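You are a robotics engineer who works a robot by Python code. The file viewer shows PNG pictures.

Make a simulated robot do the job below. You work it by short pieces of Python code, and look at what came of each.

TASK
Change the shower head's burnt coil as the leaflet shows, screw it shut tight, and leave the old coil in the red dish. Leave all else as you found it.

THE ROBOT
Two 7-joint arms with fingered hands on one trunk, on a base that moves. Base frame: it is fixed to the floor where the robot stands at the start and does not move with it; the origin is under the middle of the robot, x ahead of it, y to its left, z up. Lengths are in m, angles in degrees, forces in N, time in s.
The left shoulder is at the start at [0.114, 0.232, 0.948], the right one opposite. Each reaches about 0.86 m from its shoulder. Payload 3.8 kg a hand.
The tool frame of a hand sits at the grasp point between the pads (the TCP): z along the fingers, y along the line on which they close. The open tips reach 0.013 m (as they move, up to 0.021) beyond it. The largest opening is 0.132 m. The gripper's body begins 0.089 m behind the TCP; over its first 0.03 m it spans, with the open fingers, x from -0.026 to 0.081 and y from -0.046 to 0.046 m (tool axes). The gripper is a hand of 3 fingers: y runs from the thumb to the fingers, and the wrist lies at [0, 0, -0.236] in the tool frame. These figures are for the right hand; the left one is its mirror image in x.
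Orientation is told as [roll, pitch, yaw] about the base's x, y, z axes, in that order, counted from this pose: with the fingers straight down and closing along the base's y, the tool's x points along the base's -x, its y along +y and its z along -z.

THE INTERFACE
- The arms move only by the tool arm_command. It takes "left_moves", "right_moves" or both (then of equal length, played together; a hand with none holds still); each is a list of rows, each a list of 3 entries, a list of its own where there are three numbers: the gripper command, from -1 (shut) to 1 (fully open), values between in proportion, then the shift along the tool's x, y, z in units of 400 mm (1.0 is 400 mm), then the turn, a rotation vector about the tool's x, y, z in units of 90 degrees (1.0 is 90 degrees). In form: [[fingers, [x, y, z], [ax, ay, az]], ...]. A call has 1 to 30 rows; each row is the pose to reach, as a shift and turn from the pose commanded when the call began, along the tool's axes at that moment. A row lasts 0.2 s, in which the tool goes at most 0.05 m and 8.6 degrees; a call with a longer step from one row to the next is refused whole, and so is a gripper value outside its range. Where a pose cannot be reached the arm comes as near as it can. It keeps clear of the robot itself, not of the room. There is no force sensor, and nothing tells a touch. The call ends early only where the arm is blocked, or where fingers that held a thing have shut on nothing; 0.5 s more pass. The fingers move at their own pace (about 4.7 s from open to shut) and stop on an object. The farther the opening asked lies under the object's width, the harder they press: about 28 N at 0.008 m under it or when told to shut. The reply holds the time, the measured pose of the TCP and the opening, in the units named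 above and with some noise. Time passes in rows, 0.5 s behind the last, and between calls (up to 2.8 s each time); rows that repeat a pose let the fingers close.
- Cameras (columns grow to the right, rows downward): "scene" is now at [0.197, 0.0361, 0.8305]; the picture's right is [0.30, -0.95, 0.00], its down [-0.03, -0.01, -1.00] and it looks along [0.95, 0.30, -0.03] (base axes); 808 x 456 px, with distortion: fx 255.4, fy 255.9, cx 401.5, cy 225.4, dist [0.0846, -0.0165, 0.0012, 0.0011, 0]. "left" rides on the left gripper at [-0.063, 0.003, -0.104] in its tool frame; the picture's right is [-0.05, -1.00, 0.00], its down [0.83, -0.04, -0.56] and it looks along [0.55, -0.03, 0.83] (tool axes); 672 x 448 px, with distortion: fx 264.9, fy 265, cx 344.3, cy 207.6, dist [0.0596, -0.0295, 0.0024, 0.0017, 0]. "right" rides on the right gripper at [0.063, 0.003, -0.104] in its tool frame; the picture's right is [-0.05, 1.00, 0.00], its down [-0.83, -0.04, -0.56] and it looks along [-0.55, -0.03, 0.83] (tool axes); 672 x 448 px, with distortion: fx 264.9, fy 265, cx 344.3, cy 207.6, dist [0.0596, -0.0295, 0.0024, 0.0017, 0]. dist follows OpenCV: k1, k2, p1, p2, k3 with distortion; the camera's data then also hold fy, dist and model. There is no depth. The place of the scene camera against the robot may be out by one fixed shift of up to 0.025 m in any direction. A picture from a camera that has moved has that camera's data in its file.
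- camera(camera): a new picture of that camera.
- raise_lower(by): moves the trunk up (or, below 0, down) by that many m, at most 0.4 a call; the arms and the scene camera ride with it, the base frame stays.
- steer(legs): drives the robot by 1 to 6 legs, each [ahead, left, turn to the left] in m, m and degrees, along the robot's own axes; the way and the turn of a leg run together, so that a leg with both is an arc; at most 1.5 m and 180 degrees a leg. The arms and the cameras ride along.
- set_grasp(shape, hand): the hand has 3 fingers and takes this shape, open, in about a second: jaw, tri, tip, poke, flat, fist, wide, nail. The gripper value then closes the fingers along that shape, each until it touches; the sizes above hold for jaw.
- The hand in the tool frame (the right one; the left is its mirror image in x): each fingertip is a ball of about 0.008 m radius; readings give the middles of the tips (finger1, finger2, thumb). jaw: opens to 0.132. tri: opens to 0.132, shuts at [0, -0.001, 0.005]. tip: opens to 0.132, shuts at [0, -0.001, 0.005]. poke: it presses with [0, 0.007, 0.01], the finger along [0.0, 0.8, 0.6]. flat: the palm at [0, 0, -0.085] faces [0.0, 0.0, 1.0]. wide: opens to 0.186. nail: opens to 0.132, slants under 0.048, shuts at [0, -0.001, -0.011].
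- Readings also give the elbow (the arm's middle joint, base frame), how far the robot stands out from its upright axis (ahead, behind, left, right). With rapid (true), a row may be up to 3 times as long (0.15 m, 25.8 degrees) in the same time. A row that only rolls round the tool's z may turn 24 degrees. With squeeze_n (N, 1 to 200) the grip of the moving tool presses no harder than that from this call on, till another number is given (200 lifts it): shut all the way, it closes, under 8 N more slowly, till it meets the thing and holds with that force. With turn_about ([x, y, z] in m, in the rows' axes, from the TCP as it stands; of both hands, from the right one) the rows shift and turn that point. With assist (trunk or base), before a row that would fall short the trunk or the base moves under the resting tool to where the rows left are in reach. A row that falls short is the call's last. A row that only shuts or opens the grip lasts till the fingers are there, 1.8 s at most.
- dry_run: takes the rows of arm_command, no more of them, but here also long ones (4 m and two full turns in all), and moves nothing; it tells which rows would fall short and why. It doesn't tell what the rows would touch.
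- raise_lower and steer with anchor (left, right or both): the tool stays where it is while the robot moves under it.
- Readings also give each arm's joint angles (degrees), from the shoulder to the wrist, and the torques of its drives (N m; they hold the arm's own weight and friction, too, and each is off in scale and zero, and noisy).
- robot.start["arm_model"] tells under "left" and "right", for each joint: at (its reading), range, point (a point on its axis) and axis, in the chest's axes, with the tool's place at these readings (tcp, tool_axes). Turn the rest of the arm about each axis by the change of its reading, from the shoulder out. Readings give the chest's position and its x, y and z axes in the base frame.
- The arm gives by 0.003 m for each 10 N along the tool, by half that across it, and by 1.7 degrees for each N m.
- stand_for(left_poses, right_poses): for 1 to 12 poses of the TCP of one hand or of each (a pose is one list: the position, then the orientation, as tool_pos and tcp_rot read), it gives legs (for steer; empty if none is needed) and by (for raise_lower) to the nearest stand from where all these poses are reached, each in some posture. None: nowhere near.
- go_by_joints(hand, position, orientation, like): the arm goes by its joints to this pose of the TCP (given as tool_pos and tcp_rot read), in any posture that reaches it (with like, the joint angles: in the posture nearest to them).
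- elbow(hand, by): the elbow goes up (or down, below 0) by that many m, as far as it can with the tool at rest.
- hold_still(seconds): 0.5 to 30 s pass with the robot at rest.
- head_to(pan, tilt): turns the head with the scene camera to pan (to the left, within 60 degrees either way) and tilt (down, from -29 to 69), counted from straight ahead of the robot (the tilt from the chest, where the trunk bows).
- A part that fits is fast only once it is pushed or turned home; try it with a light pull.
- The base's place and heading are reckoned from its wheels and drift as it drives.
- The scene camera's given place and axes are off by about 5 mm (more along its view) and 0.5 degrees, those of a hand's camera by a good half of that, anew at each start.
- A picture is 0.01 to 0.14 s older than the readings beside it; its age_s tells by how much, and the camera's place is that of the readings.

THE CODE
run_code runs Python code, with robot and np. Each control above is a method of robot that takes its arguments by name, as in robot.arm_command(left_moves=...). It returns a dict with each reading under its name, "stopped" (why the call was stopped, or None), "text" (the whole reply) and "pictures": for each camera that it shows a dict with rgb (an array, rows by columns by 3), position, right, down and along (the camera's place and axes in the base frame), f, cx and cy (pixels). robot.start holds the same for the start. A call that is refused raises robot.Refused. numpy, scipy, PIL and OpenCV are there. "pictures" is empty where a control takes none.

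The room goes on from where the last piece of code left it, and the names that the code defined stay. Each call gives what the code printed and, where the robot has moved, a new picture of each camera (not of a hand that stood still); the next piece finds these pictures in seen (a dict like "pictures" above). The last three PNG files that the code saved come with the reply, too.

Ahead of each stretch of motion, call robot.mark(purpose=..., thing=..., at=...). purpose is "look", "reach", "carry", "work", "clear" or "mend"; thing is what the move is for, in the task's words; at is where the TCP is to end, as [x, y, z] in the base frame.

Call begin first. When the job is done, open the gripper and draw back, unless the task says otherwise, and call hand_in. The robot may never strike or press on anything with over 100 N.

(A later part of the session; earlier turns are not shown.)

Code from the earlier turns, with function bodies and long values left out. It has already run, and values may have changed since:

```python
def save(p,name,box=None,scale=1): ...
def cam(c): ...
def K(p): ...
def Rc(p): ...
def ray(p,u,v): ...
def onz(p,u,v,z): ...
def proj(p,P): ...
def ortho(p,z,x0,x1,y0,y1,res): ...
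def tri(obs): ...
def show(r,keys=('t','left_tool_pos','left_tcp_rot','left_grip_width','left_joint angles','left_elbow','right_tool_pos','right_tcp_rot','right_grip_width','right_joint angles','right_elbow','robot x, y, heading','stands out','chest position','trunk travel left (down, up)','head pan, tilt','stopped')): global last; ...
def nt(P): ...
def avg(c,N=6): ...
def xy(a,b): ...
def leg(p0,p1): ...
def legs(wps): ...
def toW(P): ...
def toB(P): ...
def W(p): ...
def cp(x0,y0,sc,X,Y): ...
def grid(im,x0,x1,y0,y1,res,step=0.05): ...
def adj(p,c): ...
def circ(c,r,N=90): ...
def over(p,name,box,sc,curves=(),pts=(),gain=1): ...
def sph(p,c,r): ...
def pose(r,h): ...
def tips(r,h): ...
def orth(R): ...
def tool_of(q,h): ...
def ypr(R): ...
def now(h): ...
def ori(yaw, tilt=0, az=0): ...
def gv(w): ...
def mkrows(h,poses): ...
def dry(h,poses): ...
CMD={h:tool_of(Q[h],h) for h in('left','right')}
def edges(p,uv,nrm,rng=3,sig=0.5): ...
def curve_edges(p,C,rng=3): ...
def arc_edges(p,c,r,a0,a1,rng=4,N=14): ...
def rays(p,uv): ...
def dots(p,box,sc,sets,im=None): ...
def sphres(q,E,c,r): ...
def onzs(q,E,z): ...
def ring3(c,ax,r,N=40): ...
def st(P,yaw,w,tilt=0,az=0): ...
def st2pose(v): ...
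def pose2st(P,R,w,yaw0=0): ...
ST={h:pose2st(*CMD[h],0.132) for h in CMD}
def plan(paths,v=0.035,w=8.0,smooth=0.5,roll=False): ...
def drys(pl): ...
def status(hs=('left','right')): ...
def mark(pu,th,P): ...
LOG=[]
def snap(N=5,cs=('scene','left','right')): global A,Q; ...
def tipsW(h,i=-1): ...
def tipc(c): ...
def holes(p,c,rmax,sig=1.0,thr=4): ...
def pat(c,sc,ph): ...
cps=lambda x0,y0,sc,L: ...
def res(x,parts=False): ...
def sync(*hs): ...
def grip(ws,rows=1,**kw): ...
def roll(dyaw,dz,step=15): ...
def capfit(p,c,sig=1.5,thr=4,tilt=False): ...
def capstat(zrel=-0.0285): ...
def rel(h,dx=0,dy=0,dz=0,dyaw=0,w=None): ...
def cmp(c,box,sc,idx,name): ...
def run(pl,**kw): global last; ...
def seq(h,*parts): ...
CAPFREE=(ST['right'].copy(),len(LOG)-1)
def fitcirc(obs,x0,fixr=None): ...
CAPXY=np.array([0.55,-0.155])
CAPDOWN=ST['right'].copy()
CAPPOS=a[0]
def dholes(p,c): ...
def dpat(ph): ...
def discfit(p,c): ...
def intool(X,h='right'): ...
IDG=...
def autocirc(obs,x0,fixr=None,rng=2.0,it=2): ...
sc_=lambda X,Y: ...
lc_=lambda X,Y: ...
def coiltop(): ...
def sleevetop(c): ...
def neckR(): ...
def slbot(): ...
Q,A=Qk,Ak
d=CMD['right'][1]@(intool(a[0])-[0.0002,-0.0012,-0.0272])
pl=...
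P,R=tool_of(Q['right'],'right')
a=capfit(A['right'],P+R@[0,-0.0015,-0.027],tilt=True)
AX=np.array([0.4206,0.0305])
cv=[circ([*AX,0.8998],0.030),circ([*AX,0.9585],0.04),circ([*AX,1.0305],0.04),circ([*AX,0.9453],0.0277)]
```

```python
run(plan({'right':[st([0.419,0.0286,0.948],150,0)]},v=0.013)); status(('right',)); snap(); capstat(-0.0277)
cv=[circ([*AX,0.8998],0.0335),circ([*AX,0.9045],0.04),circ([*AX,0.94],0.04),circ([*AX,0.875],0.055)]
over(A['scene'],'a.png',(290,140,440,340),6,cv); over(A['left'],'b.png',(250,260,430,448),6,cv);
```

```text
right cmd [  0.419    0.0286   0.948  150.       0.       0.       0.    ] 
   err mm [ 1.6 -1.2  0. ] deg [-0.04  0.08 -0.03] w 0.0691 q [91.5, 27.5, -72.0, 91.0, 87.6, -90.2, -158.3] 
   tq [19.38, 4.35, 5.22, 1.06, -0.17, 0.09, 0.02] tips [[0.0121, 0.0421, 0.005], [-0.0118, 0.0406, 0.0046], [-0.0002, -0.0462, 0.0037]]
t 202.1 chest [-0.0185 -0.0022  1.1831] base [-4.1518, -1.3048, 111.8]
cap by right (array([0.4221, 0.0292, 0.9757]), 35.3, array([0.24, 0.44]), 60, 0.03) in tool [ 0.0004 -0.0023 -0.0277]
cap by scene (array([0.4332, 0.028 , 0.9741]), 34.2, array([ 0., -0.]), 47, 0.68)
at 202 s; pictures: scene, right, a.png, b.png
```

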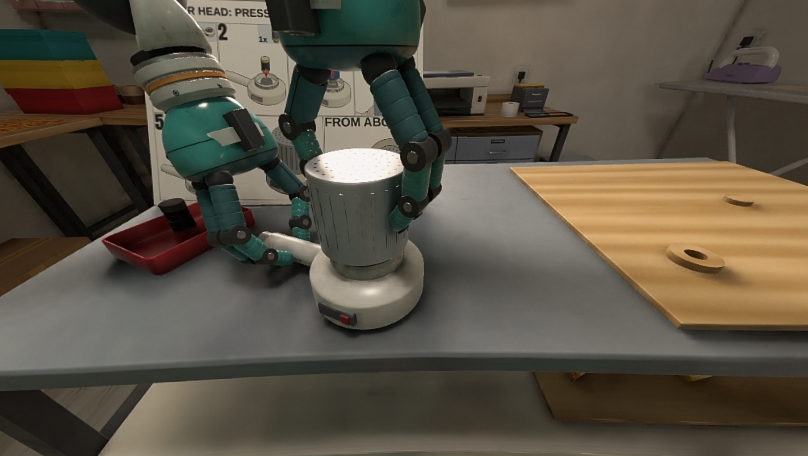

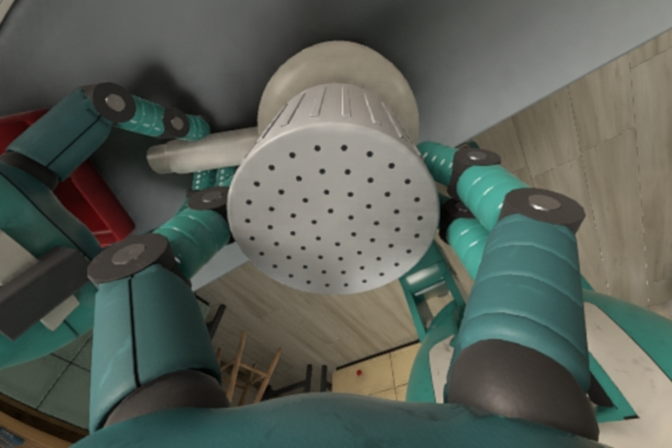

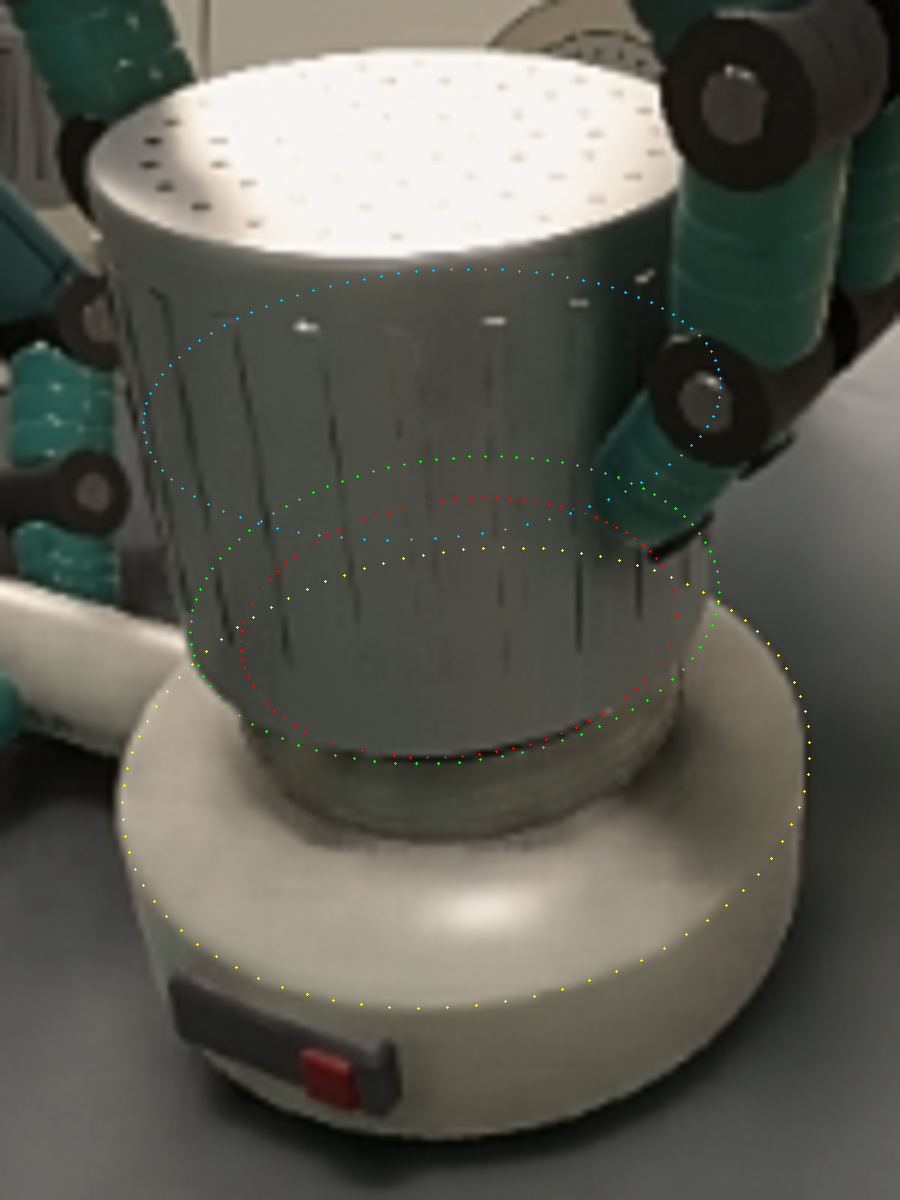

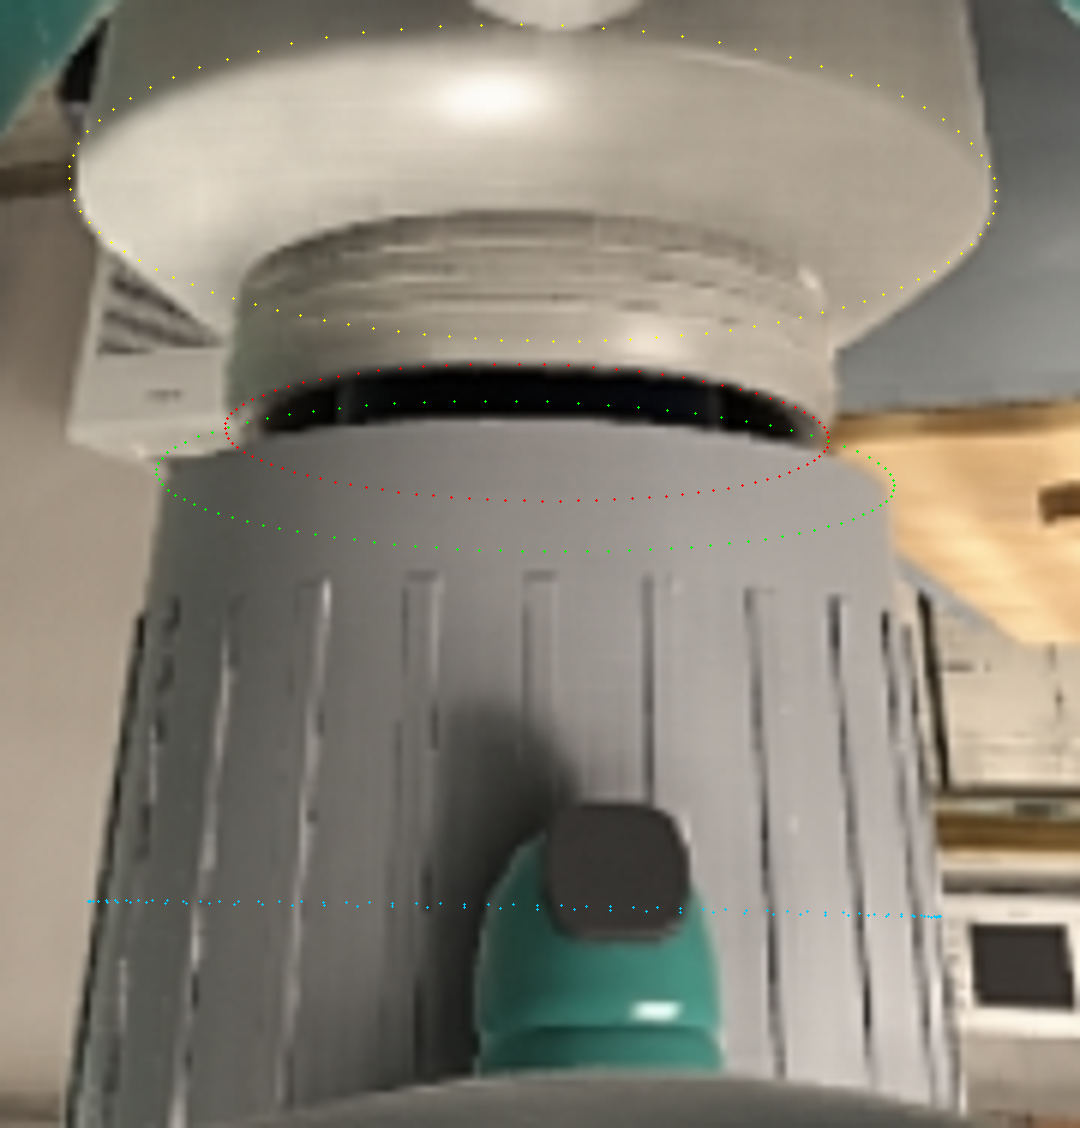

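```python
mark('work','shower head cap',[*AX,0.927])
run({'right':np.array([rel('right',0.0002,-0.0006,z) for z in(-0.003,-0.007,-0.0105,-0.013)])}); status(); snap(); capstat(-0.0277)
cmp('left',(260,250,420,448),5,(CAPFREE[1],-1),'a.png')
```

```text
left cmd [  0.4621   0.125    0.8655  65.8     -8.1985 -18.2424   0.    ] 
   err mm [0.  0.2 0. ] deg [ 0.21  0.14 -0.  ] w 0.0203 q [84.7, 53.3, -88.5, 88.9, -69.7, 61.8, 20.6] 
   tq [18.52, 4.6, 7.27, -1.99, 0.25, -0.16, -0.16] tips [[-0.013, 0.0168, 0.0031], [0.0117, 0.0167, 0.0048], [0.0004, -0.0168, 0.0048]]
right cmd [  0.4192   0.028    0.935  150.       0.       0.       0.    ] 
   err mm [ 1.  -0.4  0.7] deg [-0.07  0.02 -0.01] w 0.0691 q [90.4, 27.3, -72.8, 91.0, 86.4, -89.3, -158.3] 
   tq [18.54, 4.05, 4.9, 1.19, 0.23, -0.14, 0.04] tips [[0.0121, 0.0421, 0.005], [-0.0118, 0.0406, 0.0046], [-0.0002, -0.0462, 0.0037]]
t 203.3 chest [-0.0185 -0.0022  1.1831] base [-4.1518, -1.3048, 111.8]
cap by right (array([0.4216, 0.0295, 0.9635]), 35.2, array([0.09, 0.3 ]), 60, 0.04) in tool [ 0.0003 -0.0023 -0.0278]
cap by scene (array([0.4273, 0.0269, 0.9634]), 34.9, array([ 0., -0.]), 60, 0.56)
at 203 s; pictures: scene, right, a.png
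```

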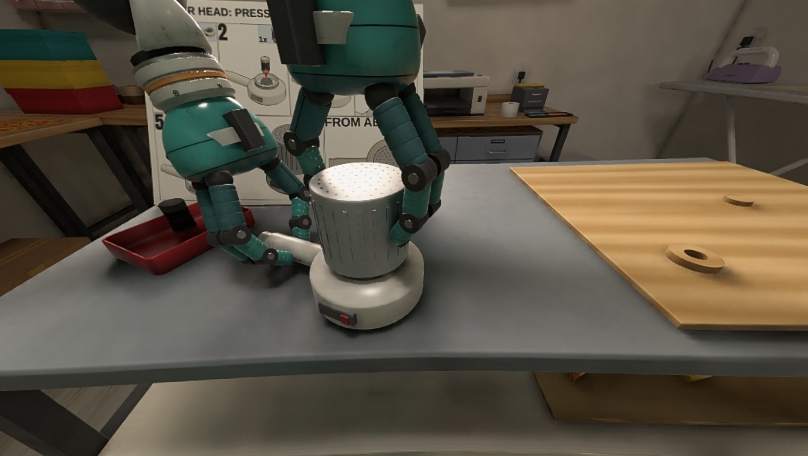

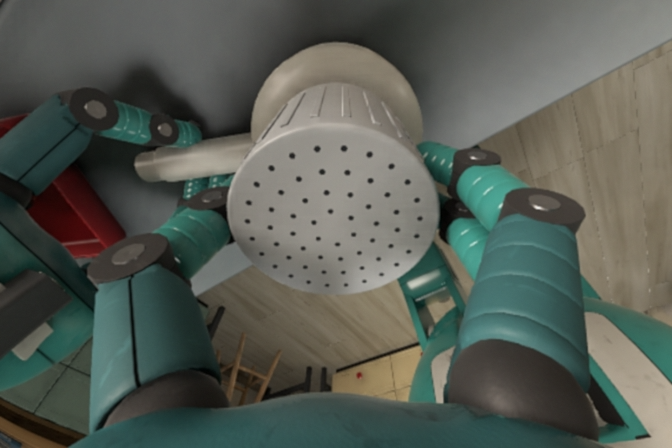

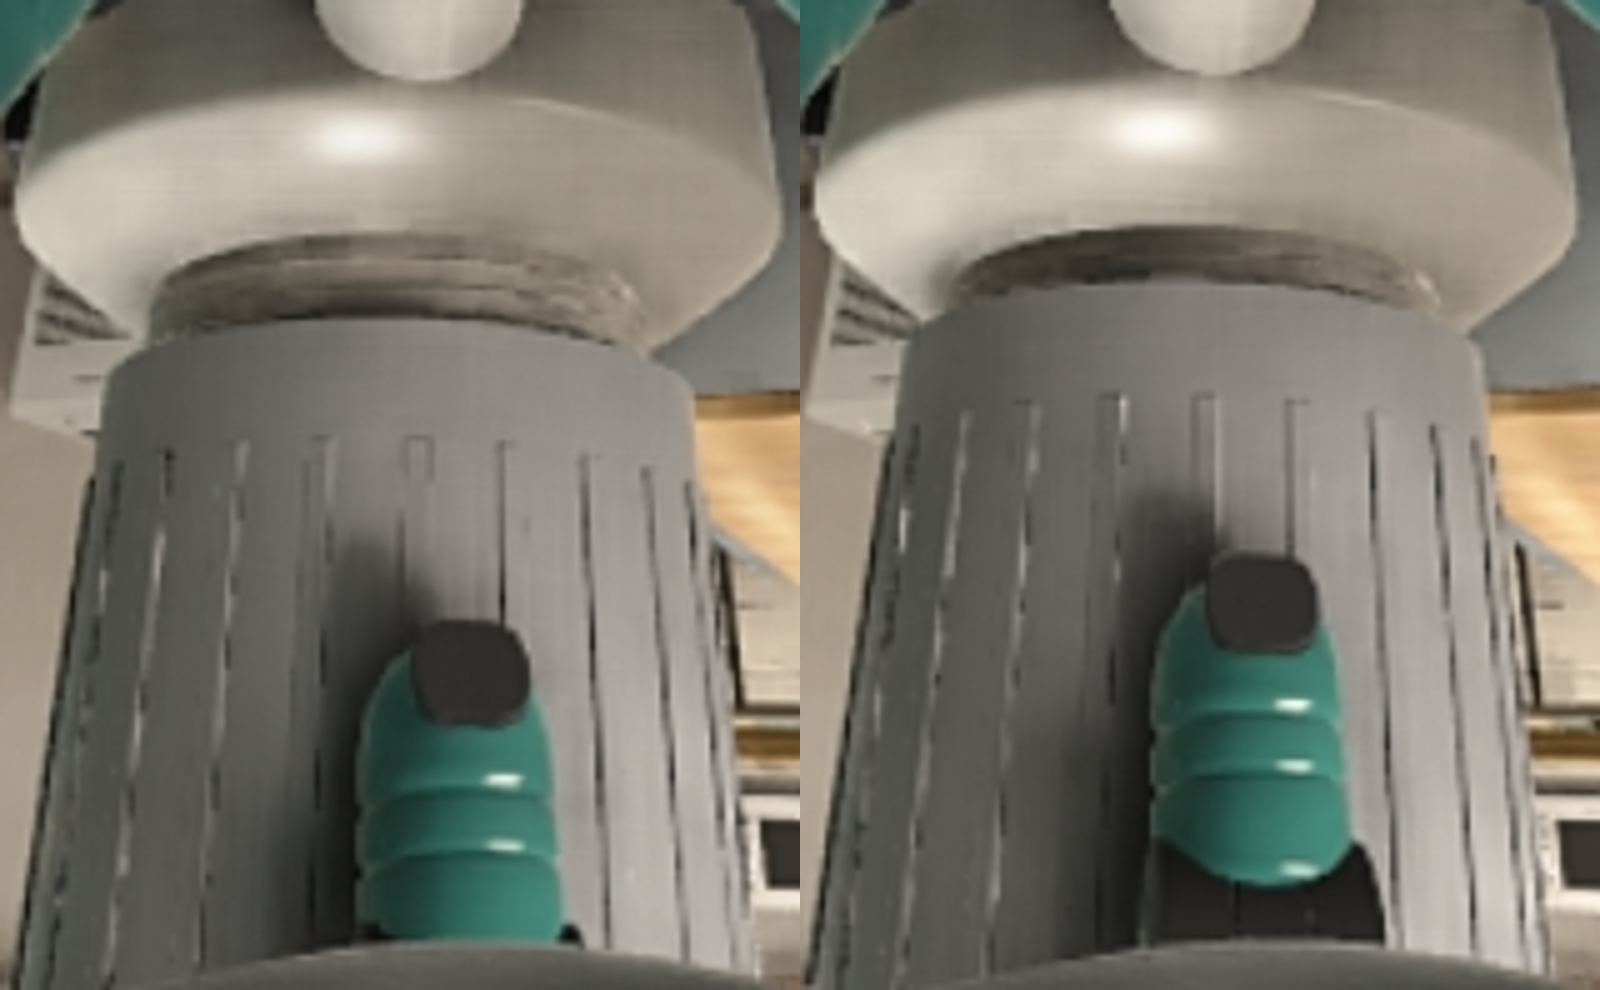

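```python
import inspect
ECC=np.array([0.0002,-0.0018,0])
def ecc(yaw):
    R=st2pose(np.array([0,0,0,yaw,0,0,0]))[1]; return R@ECC
print(st2pose(ST['right']),ecc(150))
CAX=ST['right'][:3]+ecc(ST['right'][3]); print(CAX)
def rollc(dyaw,dz,step=15):
    pl=roll(dyaw,dz,step)['right']; e0=ecc(ST['right'][3])
    for v in pl: v[:2]+=(e0-ecc(v[3]))[:2]
    return {'right':pl}
pl=rollc(-320,-0.0035,18); print(pl['right'])
```

```text
(array([0.4192, 0.028 , 0.935 ]), array([[ 0.866, -0.5  ,  0.   ],
       [-0.5  , -0.866,  0.   ],
       [ 0.   ,  0.   , -1.   ]]), -1.0) [0.0011 0.0015 0.    ]
[0.4203 0.0295 0.935 ]
[[   0.419     0.0282    0.9349  141.1111    0.        0.        0.    ]
 [   0.4187    0.0286    0.9347  123.3333    0.        0.        0.    ]
 [   0.4185    0.0292    0.9345  105.5556    0.        0.        0.    ]
 [   0.4185    0.0297    0.9343   87.7778    0.        0.        0.    ]
 [   0.4187    0.0303    0.9341   70.        0.        0.        0.    ]
 [   0.419     0.0307    0.9339   52.2222    0.        0.        0.    ]
 [   0.4194    0.0311    0.9337   34.4444    0.        0.        0.    ]
 [   0.4199    0.0312    0.9335   16.6667    0.        0.        0.    ]
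 [   0.4205    0.0313    0.9333   -1.1111    0.        0.        0.    ]
 [   0.421     0.0311    0.9332  -18.8889    0.        0.        0.    ]
 [   0.4215    0.0308    0.933   -36.6667    0.        0.        0.    ]
 [   0.4219    0.0303    0.9328  -54.4444    0.        0.        0.    ]
 [   0.422     0.0298    0.9326  -72.2222    0.        0.        0.    ]
 [   0.4221    0.0293    0.9324  -90.        0.        0.        0.    ]
 [   0.4219    0.0287    0.9322 -107.7778    0.        0.        0.    ]
 [   0.4216    0.0282    0.932  -125.5556    0.        0.        0.    ]
 [   0.4212    0.0279    0.9318 -143.3333    0.        0.        0.    ]
 [   0.4207    0.0277    0.9316 -161.1111    0.        0.        0.    ]
 [   0.4204    0.0277    0.9315 -170.        0.        0.        0.    ]]
at 203 s; pictures: none, as the robot has not moved
```

```python
mark('work','shower head cap (screw it shut)',pl['right'][-1])
try:
    run(pl)
except robot.Refused as e:
    print('refused',e)
status(); snap(); capstat(-0.0277)
cmp('left',(260,250,420,448),5,(1,-2,-1),'a.png')
```

```text
left cmd [  0.4621   0.125    0.8655  65.8     -8.1985 -18.2424   0.    ] 
   err mm [-0.1 -0.1 -0.2] deg [ 0.25  0.15 -0.01] w 0.0203 q [84.6, 53.2, -88.6, 88.8, -69.7, 61.8, 20.6] 
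   tq [18.51, 5.5, 7.33, -1.82, 0.24, -0.04, -0.17] tips [[-0.013, 0.0168, 0.0031], [0.0117, 0.0167, 0.0048], [0.0004, -0.0168, 0.0048]]
right cmd [   0.4204    0.0277    0.9315 -170.        0.        0.        0.    ] 
   err mm [ 0.8 -1.2  0.5] deg [-0.2   0.33 -0.09] w 0.0692 q [82.1, 23.7, -62.2, 90.6, 77.2, -98.7, 160.2] 
   tq [16.94, 3.01, 4.32, 2.75, 0.13, -0.34, 0.07] tips [[0.012, 0.0406, 0.0052], [-0.0118, 0.0406, 0.0046], [-0.0002, -0.0462, 0.0037]]
t 207.5 chest [-0.0189 -0.0022  1.1834] base [-4.1517, -1.3048, 111.8]
cap by right (array([0.421 , 0.0289, 0.9599]), 15.1, array([-0.24,  0.05]), 60, 0.03) in tool [ 0.0003 -0.0024 -0.0279]
cap by scene (array([0.4202, 0.0297, 0.9606]), 15.8, array([ 0., -0.]), 61, 0.19)
at 207 s; pictures: scene, right
```

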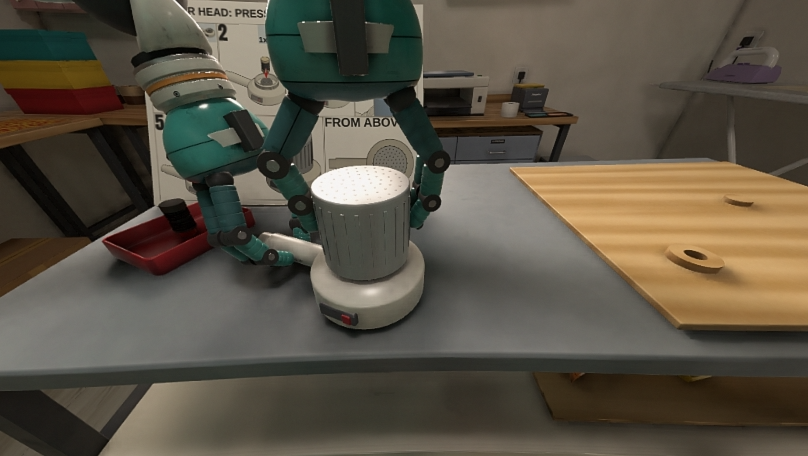

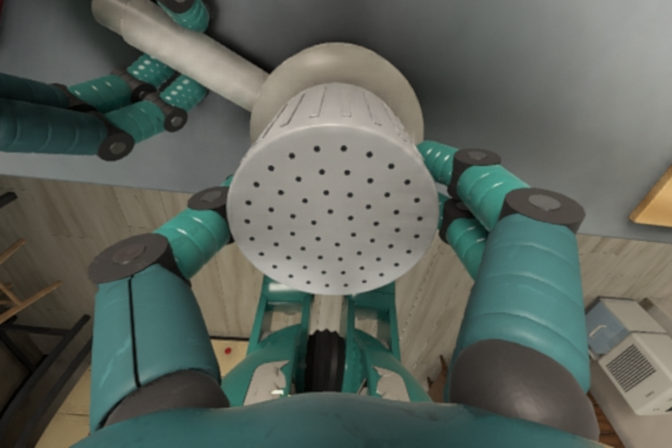

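```python
cmp('left',(260,250,420,448),3,(1,-2,-1),'b.png')
import os; print(os.getcwd(), os.listdir('.')[:20])
```

```text
/workdir/runs/start0 ['now.json', '.link', '.new', 'a.png', '.mark', 'c.png', '.shown', 'printed.txt', 'pics', 'b.png']
at 207 s; pictures: b.png
```

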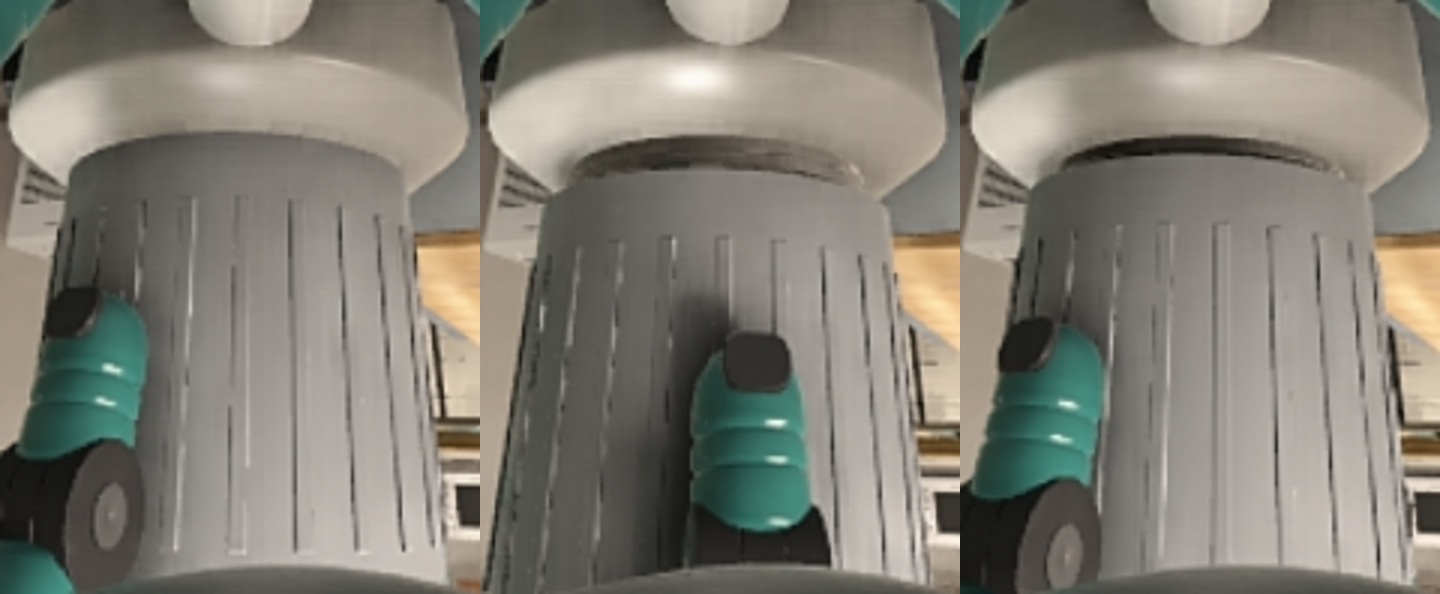

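```python
pl=seq('right',lambda:rel('right',w=0.098),lambda:rollc(320,0,22),lambda:[rel('right',w=0)]*2)
mark('work','shower head cap (screw it shut)',pl['right'][-1])
run(pl); status(['right']); snap(3,('right',)); capstat(-0.0279)
```

```text
right cmd [  0.4192   0.028    0.9315 150.       0.       0.       0.    ] 
   err mm [ 1.2 -0.5 -0.2] deg [0.08 0.1  0.06] w 0.0696 q [89.9, 27.2, -73.4, 90.8, 86.2, -88.6, -158.7] 
   tq [19.47, 3.99, 5.06, 1.12, 0.16, -0.39, 0.04] tips [[0.012, 0.0406, 0.0052], [-0.0116, 0.042, 0.0057], [-0.0002, -0.0462, 0.0037]]
t 214.4 chest [-0.0184 -0.002   1.1839] base [-4.1518, -1.3048, 111.8]
cap by right (array([0.422 , 0.0296, 0.9605]), 15.0, array([0.12, 0.26]), 60, 0.04) in tool [ 0.0003 -0.0026 -0.0292]
'scene'
at 214 s; pictures: scene, right
```

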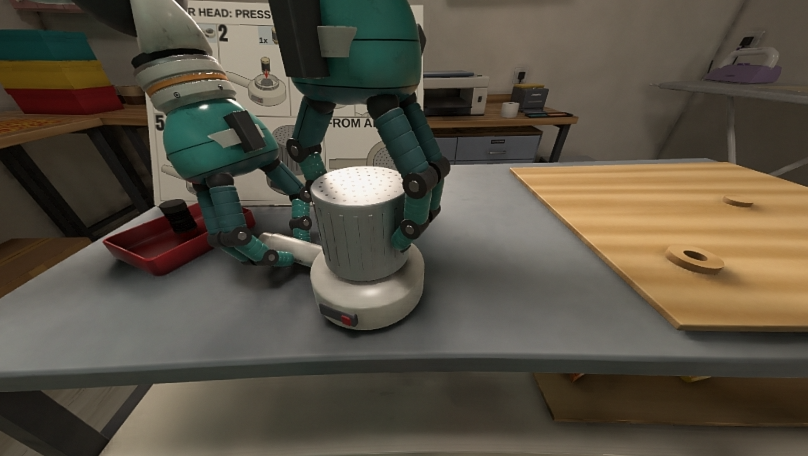

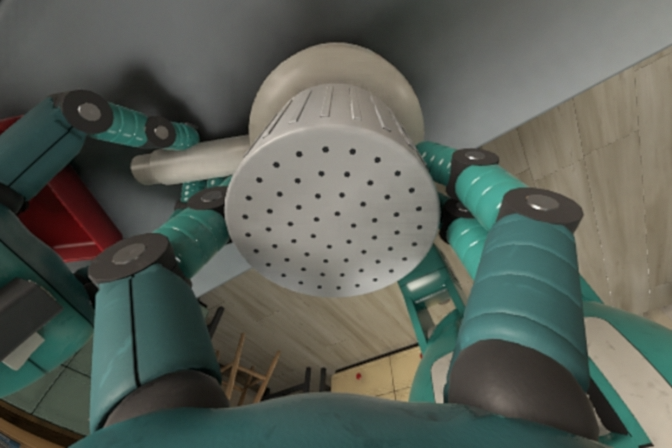

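```python
pl=rollc(-320,-0.0036,18)
mark('work','shower head cap (screw it shut)',pl['right'][-1])
run(pl); status(); snap(); capstat(-0.029)
cmp('left',(260,250,420,448),3,(1,-3,-1),'b.png')
```

```text
left cmd [  0.4621   0.125    0.8655  65.8     -8.1985 -18.2424   0.    ] 
   err mm [-0.1 -0.  -0.2] deg [0.24 0.16 0.  ] w 0.0203 q [84.5, 53.2, -88.6, 88.7, -69.7, 61.7, 20.6] 
   tq [18.62, 5.46, 7.39, -2.14, 0.16, -0.01, -0.21] tips [[-0.013, 0.0168, 0.0031], [0.0117, 0.0167, 0.0048], [0.0004, -0.0168, 0.0048]]
right cmd [   0.4204    0.0277    0.9279 -170.        0.        0.        0.    ] 
   err mm [ 1.9 -0.4  0.1] deg [ 0.06  0.17 -0.13] w 0.0695 q [81.8, 23.6, -62.6, 90.3, 77.1, -98.2, 159.7] 
   tq [17.78, 4.17, 4.24, 2.4, -0.12, -0.07, 0.1] tips [[0.012, 0.0406, 0.0052], [-0.0116, 0.042, 0.0057], [-0.0002, -0.0462, 0.0037]]
t 218.6 chest [-0.018  -0.0022  1.1836] base [-4.1517, -1.3048, 111.8]
cap by right (array([0.422 , 0.0298, 0.9574]), 55.1, array([-0.38, -0.06]), 60, 0.03) in tool [ 0.0003 -0.0025 -0.0294]
cap by scene (array([0.42  , 0.0298, 0.958 ]), 55.5, array([ 0., -0.]), 58, 0.19)
at 219 s; pictures: scene, right, b.png
```

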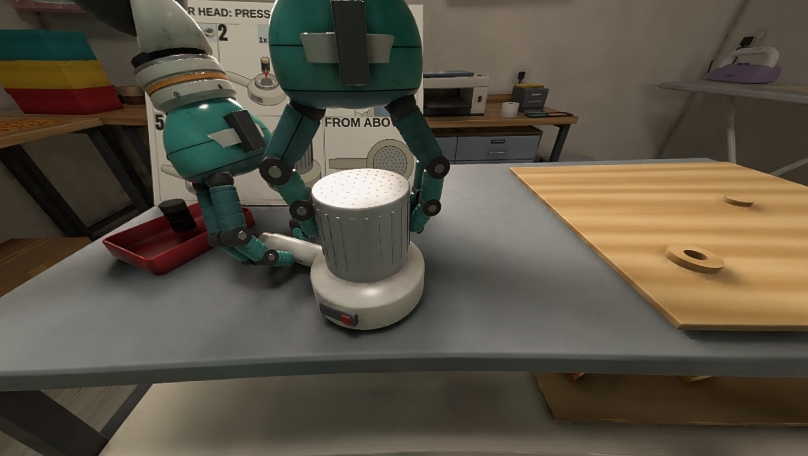

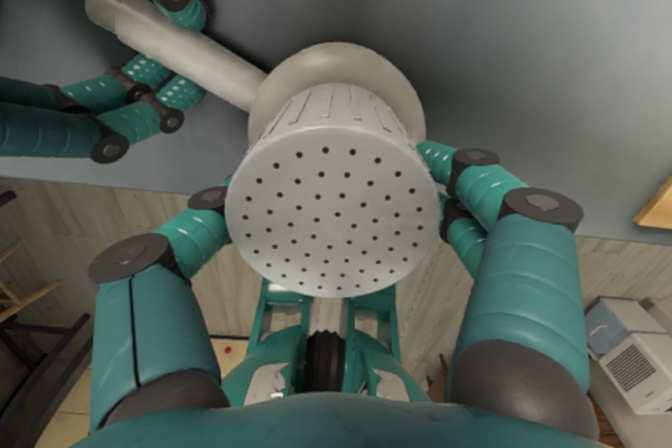

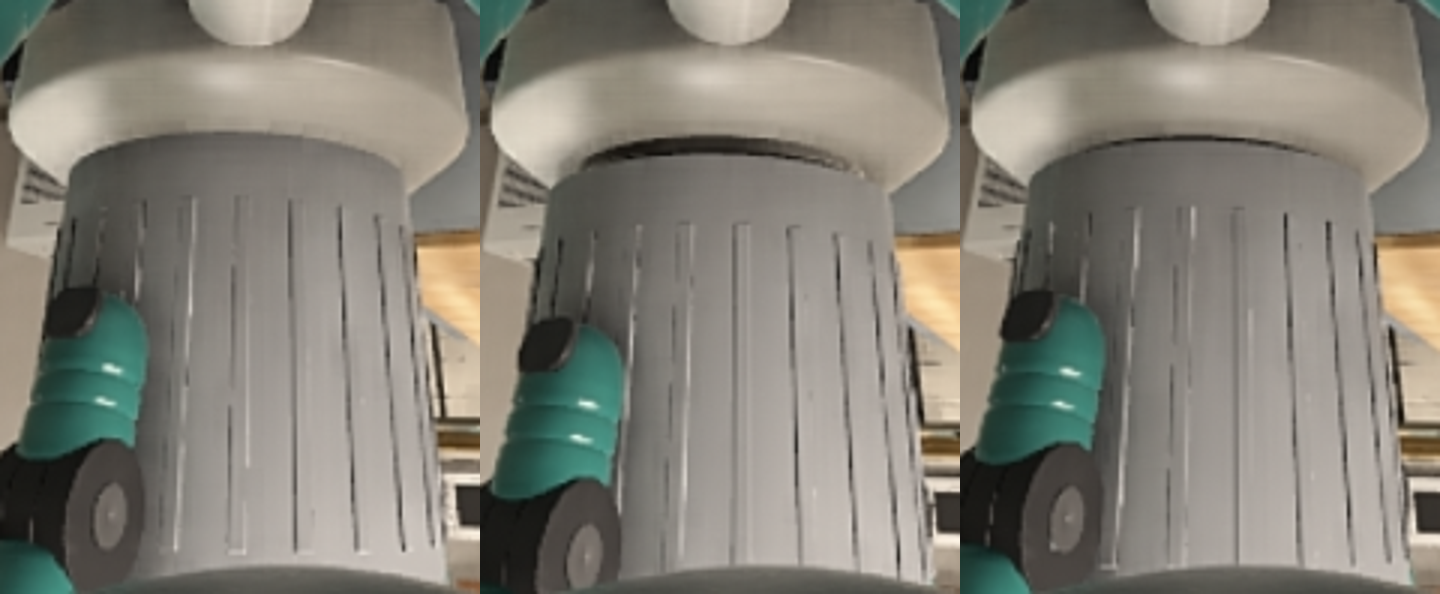

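```python
from scipy.ndimage import gaussian_filter1d
for i,(q,l) in enumerate(LOG):
    if 'left' in q and (i<8 or i>len(LOG)-6):
        g=q['left']['rgb'].astype(float)
        col=g[250:340,333:347].mean(1)
        print(i,l['t'],l['right_tcp_rot'],l['right_tool_pos'][2],l['left_tool_pos'],l['right_joint torques'])
        print('  ',np.round(col[38:62].mean(1)).astype(int))
```

```text
0 55.6 [-0.1, 0.1, -28.3] 0.9914 [-4.4547, -0.9221, 0.9026] [18.95, 6.17, 4.91, -1.43, -0.15, 0.02, 0.01]
   [142 143 143 144 144 145 146 146 146 147 147 148 148 149 150 151 151 151 152 152 152 153 154 154]
1 59.5 [0.0, -0.1, -58.2] 0.9265 [-4.4385, -0.922, 0.8641] [19.67, 5.92, 5.3, -1.41, -0.31, 0.51, 0.08]
   [158 154 153 150 152 132  98  97  97 101 101 102 106 108 109 109 111 114 115 116 117 117 119 119]
2 61.7 [0.2, -0.1, 21.9] 0.9271 [-4.4386, -0.9219, 0.864] [18.86, 6.25, 4.83, -0.47, -0.17, -0.34, -0.02]
   [163 160 152 147 147 146 134 101  94  99 101 102 104 108 108 109 109 112 114 114 115 115 116 117]
3 65.1 [0.0, 0.0, -98.1] 0.9298 [-4.4387, -0.9219, 0.8638] [19.07, 4.23, 5.49, 0.57, -0.06, 0.01, -0.02]
   [167 164 156 152 152 151 148 138  33  21  77 116 114 111 113 112 113 114 115 114 116 116 117 118]
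4 65.8 [0.0, 0.2, -98.2] 0.9308 [-4.439, -0.9206, 0.8636] [22.25, 5.7, 6.69, 0.25, -0.11, 0.31, 0.06]
   [169 165 156 152 152 151 150 149  42  22  76 115 116 112 115 116 116 118 119 119 120 121 123 123]
5 72.6 [0.0, -0.2, -58.1] 0.929 [-4.4387, -0.9206, 0.8634] [20.11, 5.32, 5.16, -1.54, -0.13, 0.27, 0.05]
   [159 156 148 142 142 141 140 139  71  28  61 103 115 110 112 112 112 114 115 115 116 116 118 120]
6 75.2 [0.0, -0.2, 111.8] 0.9314 [-4.4381, -0.921, 0.8651] [21.44, 6.46, 5.99, -0.71, 0.17, -0.61, 0.04]
   [144 141 136 131 130 130 129 130  70  34  26  26  39  84 114 112 112 112 111 112 114 115 116 117]
7 77.6 [0.2, -0.2, -97.9] 0.9338 [-4.4378, -0.9213, 0.8651] [22.2, 5.19, 6.87, -0.15, 0.11, -0.19, 0.06]
   [170 168 161 156 157 151 140 142 118  65  50  52  55  58  37  57  96 115 113 114 114 114 116 118]
53 202.1 [0.1, 0.0, -98.3] 0.9473 [-4.4374, -0.9208, 0.8653] [19.38, 4.35, 5.22, 1.06, -0.17, 0.09, 0.02]
   [181 179 178 172 172 173 160 116 104 117 116 133 154 134 141 147 146 150 156 150 156 132 160 175]
54 203.3 [0.0, 0.1, -98.2] 0.9347 [-4.4374, -0.9208, 0.8652] [18.54, 4.05, 4.9, 1.19, 0.23, -0.14, 0.04]
   [172 168 166 158 159 162 146  95  74  75  73  70  71  79  72  68  70  80 101 128 124 125 124 124]
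55 207.5 [0.2, 0.2, -58.6] 0.9319 [-4.4371, -0.9208, 0.8651] [16.94, 3.01, 4.32, 2.75, 0.13, -0.34, 0.07]
   [160 156 148 143 144 145 128  73  42  42  42  32  33  76 117 115 115 116 115 116 117 118 119 119]
57 218.6 [0.1, 0.1, -58.1] 0.9272 [-4.4371, -0.9208, 0.865] [17.78, 4.17, 4.24, 2.4, -0.12, -0.07, 0.1]
   [152 145 136 130 130 130 110  55  41  93 107 106 106 105 108 109 110 111 112 112 114 114 115 115]
at 219 s; pictures: none, as the robot has not moved
```

```python
pl=seq('right',lambda:rel('right',w=0.098),lambda:rollc(324,0,22),lambda:[rel('right',w=0)]*2,lambda:rollc(-200,-0.0021,20))
print(len(pl['right']))
mark('work','shower head cap (screw it shut)',pl['right'][-1])
run(pl); status(); snap(); capstat(-0.029)
def rim(i):
    g=LOG[i][0]['left']['rgb'].astype(float); col=g[250:340,333:347].mean(1); print(np.round(col[38:62].mean(1)).astype(int))
rim(-1)
cmp('left',(260,250,420,448),3,(1,-2,-1),'b.png')
```

```text
30
left cmd [  0.4621   0.125    0.8655  65.8     -8.1985 -18.2424   0.    ] 
   err mm [ 0.1  0.4 -0.3] deg [0.27 0.1  0.02] w 0.0203 q [84.4, 53.1, -88.6, 88.5, -69.6, 61.8, 20.4] 
   tq [18.95, 3.88, 7.75, -0.86, 0.74, -0.19, -0.13] tips [[-0.013, 0.0168, 0.0031], [0.0117, 0.0167, 0.0048], [0.0004, -0.0168, 0.0048]]
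right cmd [  0.4217   0.0306   0.9258 -46.       0.       0.       0.    ] 
   err mm [0.1 0.8 0.1] deg [0.2  0.13 0.28] w 0.0694 q [86.2, 25.5, -69.1, 90.0, 81.9, -92.0, 36.5] 
   tq [20.5, 3.72, 5.63, 1.11, -0.29, 0.15, 0.05] tips [[0.012, 0.0406, 0.0052], [-0.0121, 0.0409, 0.005], [-0.0002, -0.0462, 0.0037]]
t 227.7 chest [-0.0183 -0.0021  1.1838] base [-4.1518, -1.3048, 111.8]
cap by right (array([0.42  , 0.0297, 0.9563]), 34.9, array([ 0.52, -0.12]), 60, 0.04) in tool [ 0.0002 -0.0023 -0.0304]
cap by scene (array([0.4215, 0.0304, 0.9564]), 34.5, array([0., 0.]), 68, 0.28)
[173 164 164 157 160 144 112 103 103 108 108 109 113 117 117 117 119 121 122 122 123 123 124 124]
at 228 s; pictures: scene, right, b.png
```

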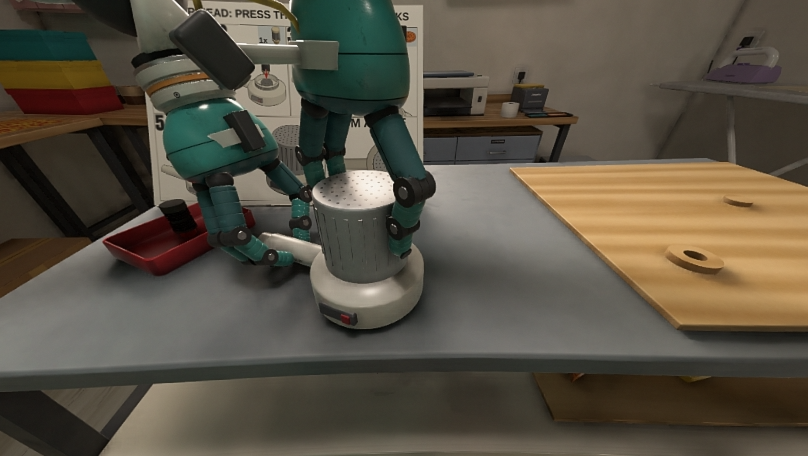

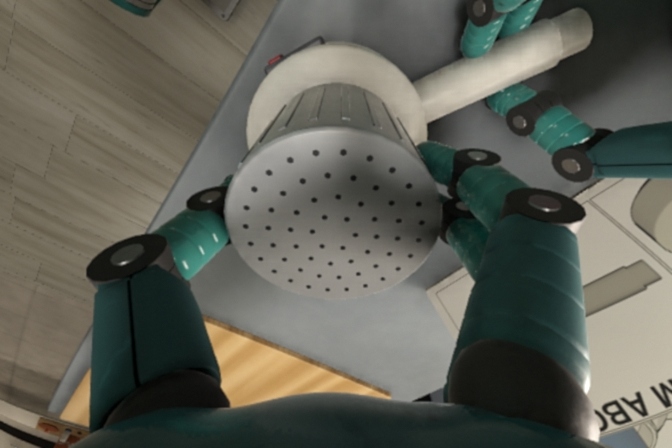

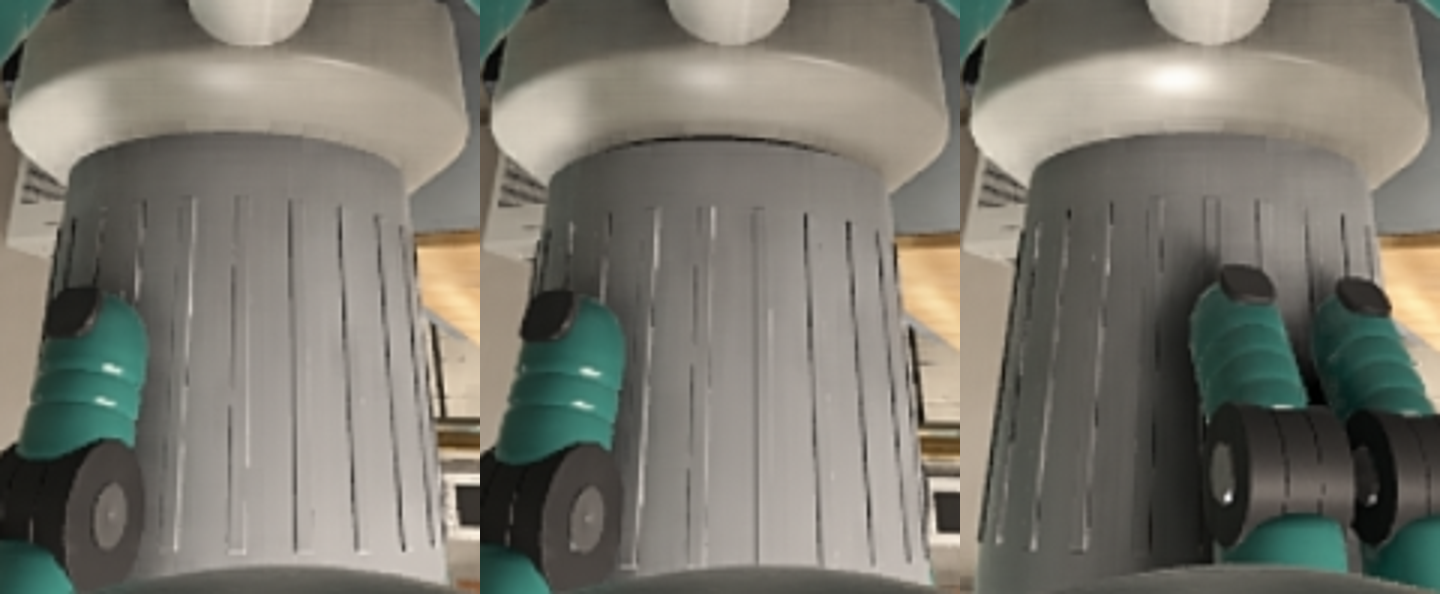

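```python
def yerr():
    m=pose2st(*now('right'),last['right_grip_width'],ST['right'][3]); return m[3]-ST['right'][3]
def step(d,n=2):
    e0=ecc(ST['right'][3]); pl=[]
    for k in np.arange(1,n+1)/n:
        v=rel('right',dz=0.004*d*k/360,dyaw=d*k); v[:2]+=(e0-ecc(v[3]))[:2]; pl.append(v)
    run({'right':np.array(pl)})
    print('yaw',ST['right'][3],'err',round(yerr(),2),'tq',last['right_joint torques'],'L',last['left_joint torques'],last['left_tool_pos'],last['left_tcp_rot'],last['left_grip_width'])
for d in (-18,-17,-16,-15,-14):
    step(d)
    if abs(last['right_joint torques'][-1]-0.05)>0.2 or yerr()>0.7: break
snap(); capstat(-0.030); rim(-1)
```

```text
yaw -64.0 err 0.27 tq [19.54, 4.4, 5.74, 1.96, -0.46, 0.47, 0.08] L [19.25, 4.18, 7.68, -1.04, 0.66, -0.19, -0.2] [-4.4376, -0.9207, 0.8649] [-0.1, 19.9, 177.8] 0.0203
yaw -81.0 err -0.02 tq [20.61, 3.8, 5.2, 1.34, -0.38, 0.05, 0.13] L [19.54, 4.69, 7.33, -0.98, 0.67, -0.08, -0.17] [-4.4377, -0.9207, 0.865] [-0.1, 19.9, 177.8] 0.0203
yaw -97.0 err 0.35 tq [19.47, 5.79, 5.52, 0.38, -0.9, 0.09, 0.22] L [18.42, 5.15, 7.26, -0.75, 0.66, 0.23, -0.18] [-4.438, -0.9218, 0.8647] [-0.2, 20.0, 177.7] 0.0204
yaw -112.0 err 1.37 tq [19.0, 6.22, 4.48, -1.08, -1.46, -0.25, 0.54] L [16.93, 4.46, 6.08, -0.77, 0.89, 0.82, -0.01] [-4.4365, -0.9207, 0.8657] [-0.5, 19.9, 177.3] 0.0207
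cap by right (array([0.4198, 0.03  , 0.9562]), 31.8, array([0.16, 0.33]), 60, 0.04) in tool [-0.0002 -0.0022 -0.0305]
cap by scene (array([0.4203, 0.0299, 0.9558]), 31.5, array([0., 0.]), 67, 0.23)
[168 163 162 158 132 107  97 102 100 103 105 106 108 111 111 113 115 116 117 117 118 117 120 121]
at 231 s; pictures: scene, right
```

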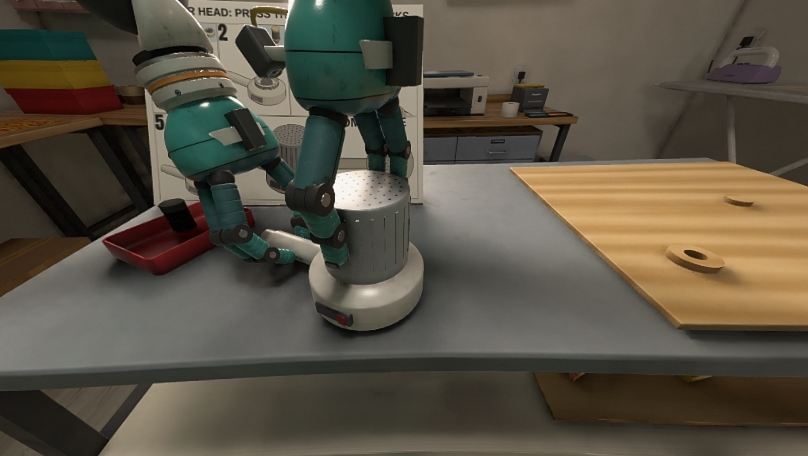

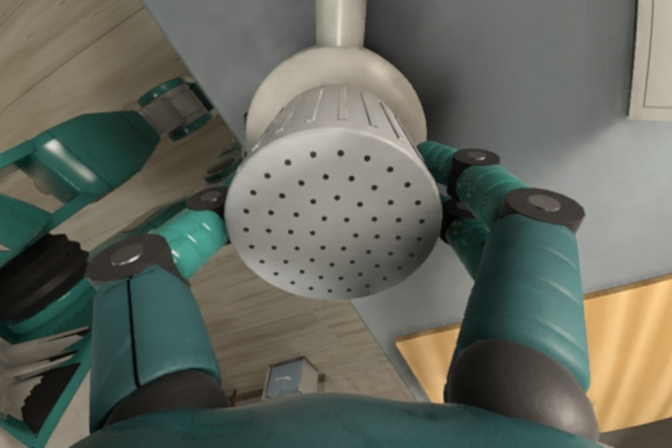

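```python
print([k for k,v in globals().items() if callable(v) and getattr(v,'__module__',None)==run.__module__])
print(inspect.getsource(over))
cmp('right',(270,0,410,110),6,(-1,),'a.png')
cmp('scene',(250,220,440,340),4,(-2,-1),'b.png')
cmp('left',(220,60,460,448),2,(1,-2,-1),'c.png')
```

```text
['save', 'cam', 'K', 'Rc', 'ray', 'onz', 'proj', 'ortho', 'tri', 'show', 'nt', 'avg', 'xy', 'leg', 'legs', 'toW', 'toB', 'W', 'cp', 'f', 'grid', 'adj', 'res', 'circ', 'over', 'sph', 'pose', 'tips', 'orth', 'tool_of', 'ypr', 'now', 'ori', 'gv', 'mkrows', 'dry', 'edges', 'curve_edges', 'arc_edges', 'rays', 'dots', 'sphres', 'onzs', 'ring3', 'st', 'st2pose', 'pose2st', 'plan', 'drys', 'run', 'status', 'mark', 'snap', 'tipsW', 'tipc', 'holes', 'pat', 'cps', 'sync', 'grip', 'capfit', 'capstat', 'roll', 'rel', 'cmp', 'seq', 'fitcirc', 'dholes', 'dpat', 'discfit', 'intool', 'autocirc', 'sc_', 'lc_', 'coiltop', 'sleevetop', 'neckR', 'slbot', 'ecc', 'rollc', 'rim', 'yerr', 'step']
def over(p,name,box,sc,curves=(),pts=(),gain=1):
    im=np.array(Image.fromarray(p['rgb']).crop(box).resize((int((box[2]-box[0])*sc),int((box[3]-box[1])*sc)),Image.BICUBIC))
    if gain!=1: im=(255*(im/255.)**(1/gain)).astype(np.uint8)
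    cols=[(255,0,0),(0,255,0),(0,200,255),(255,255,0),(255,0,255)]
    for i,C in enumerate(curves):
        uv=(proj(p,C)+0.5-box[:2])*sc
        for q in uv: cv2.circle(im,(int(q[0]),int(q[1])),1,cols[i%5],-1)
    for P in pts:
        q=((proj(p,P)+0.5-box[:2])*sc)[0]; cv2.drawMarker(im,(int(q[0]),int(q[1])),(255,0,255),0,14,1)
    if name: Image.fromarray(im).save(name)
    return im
at 231 s; pictures: a.png, b.png, c.png
```

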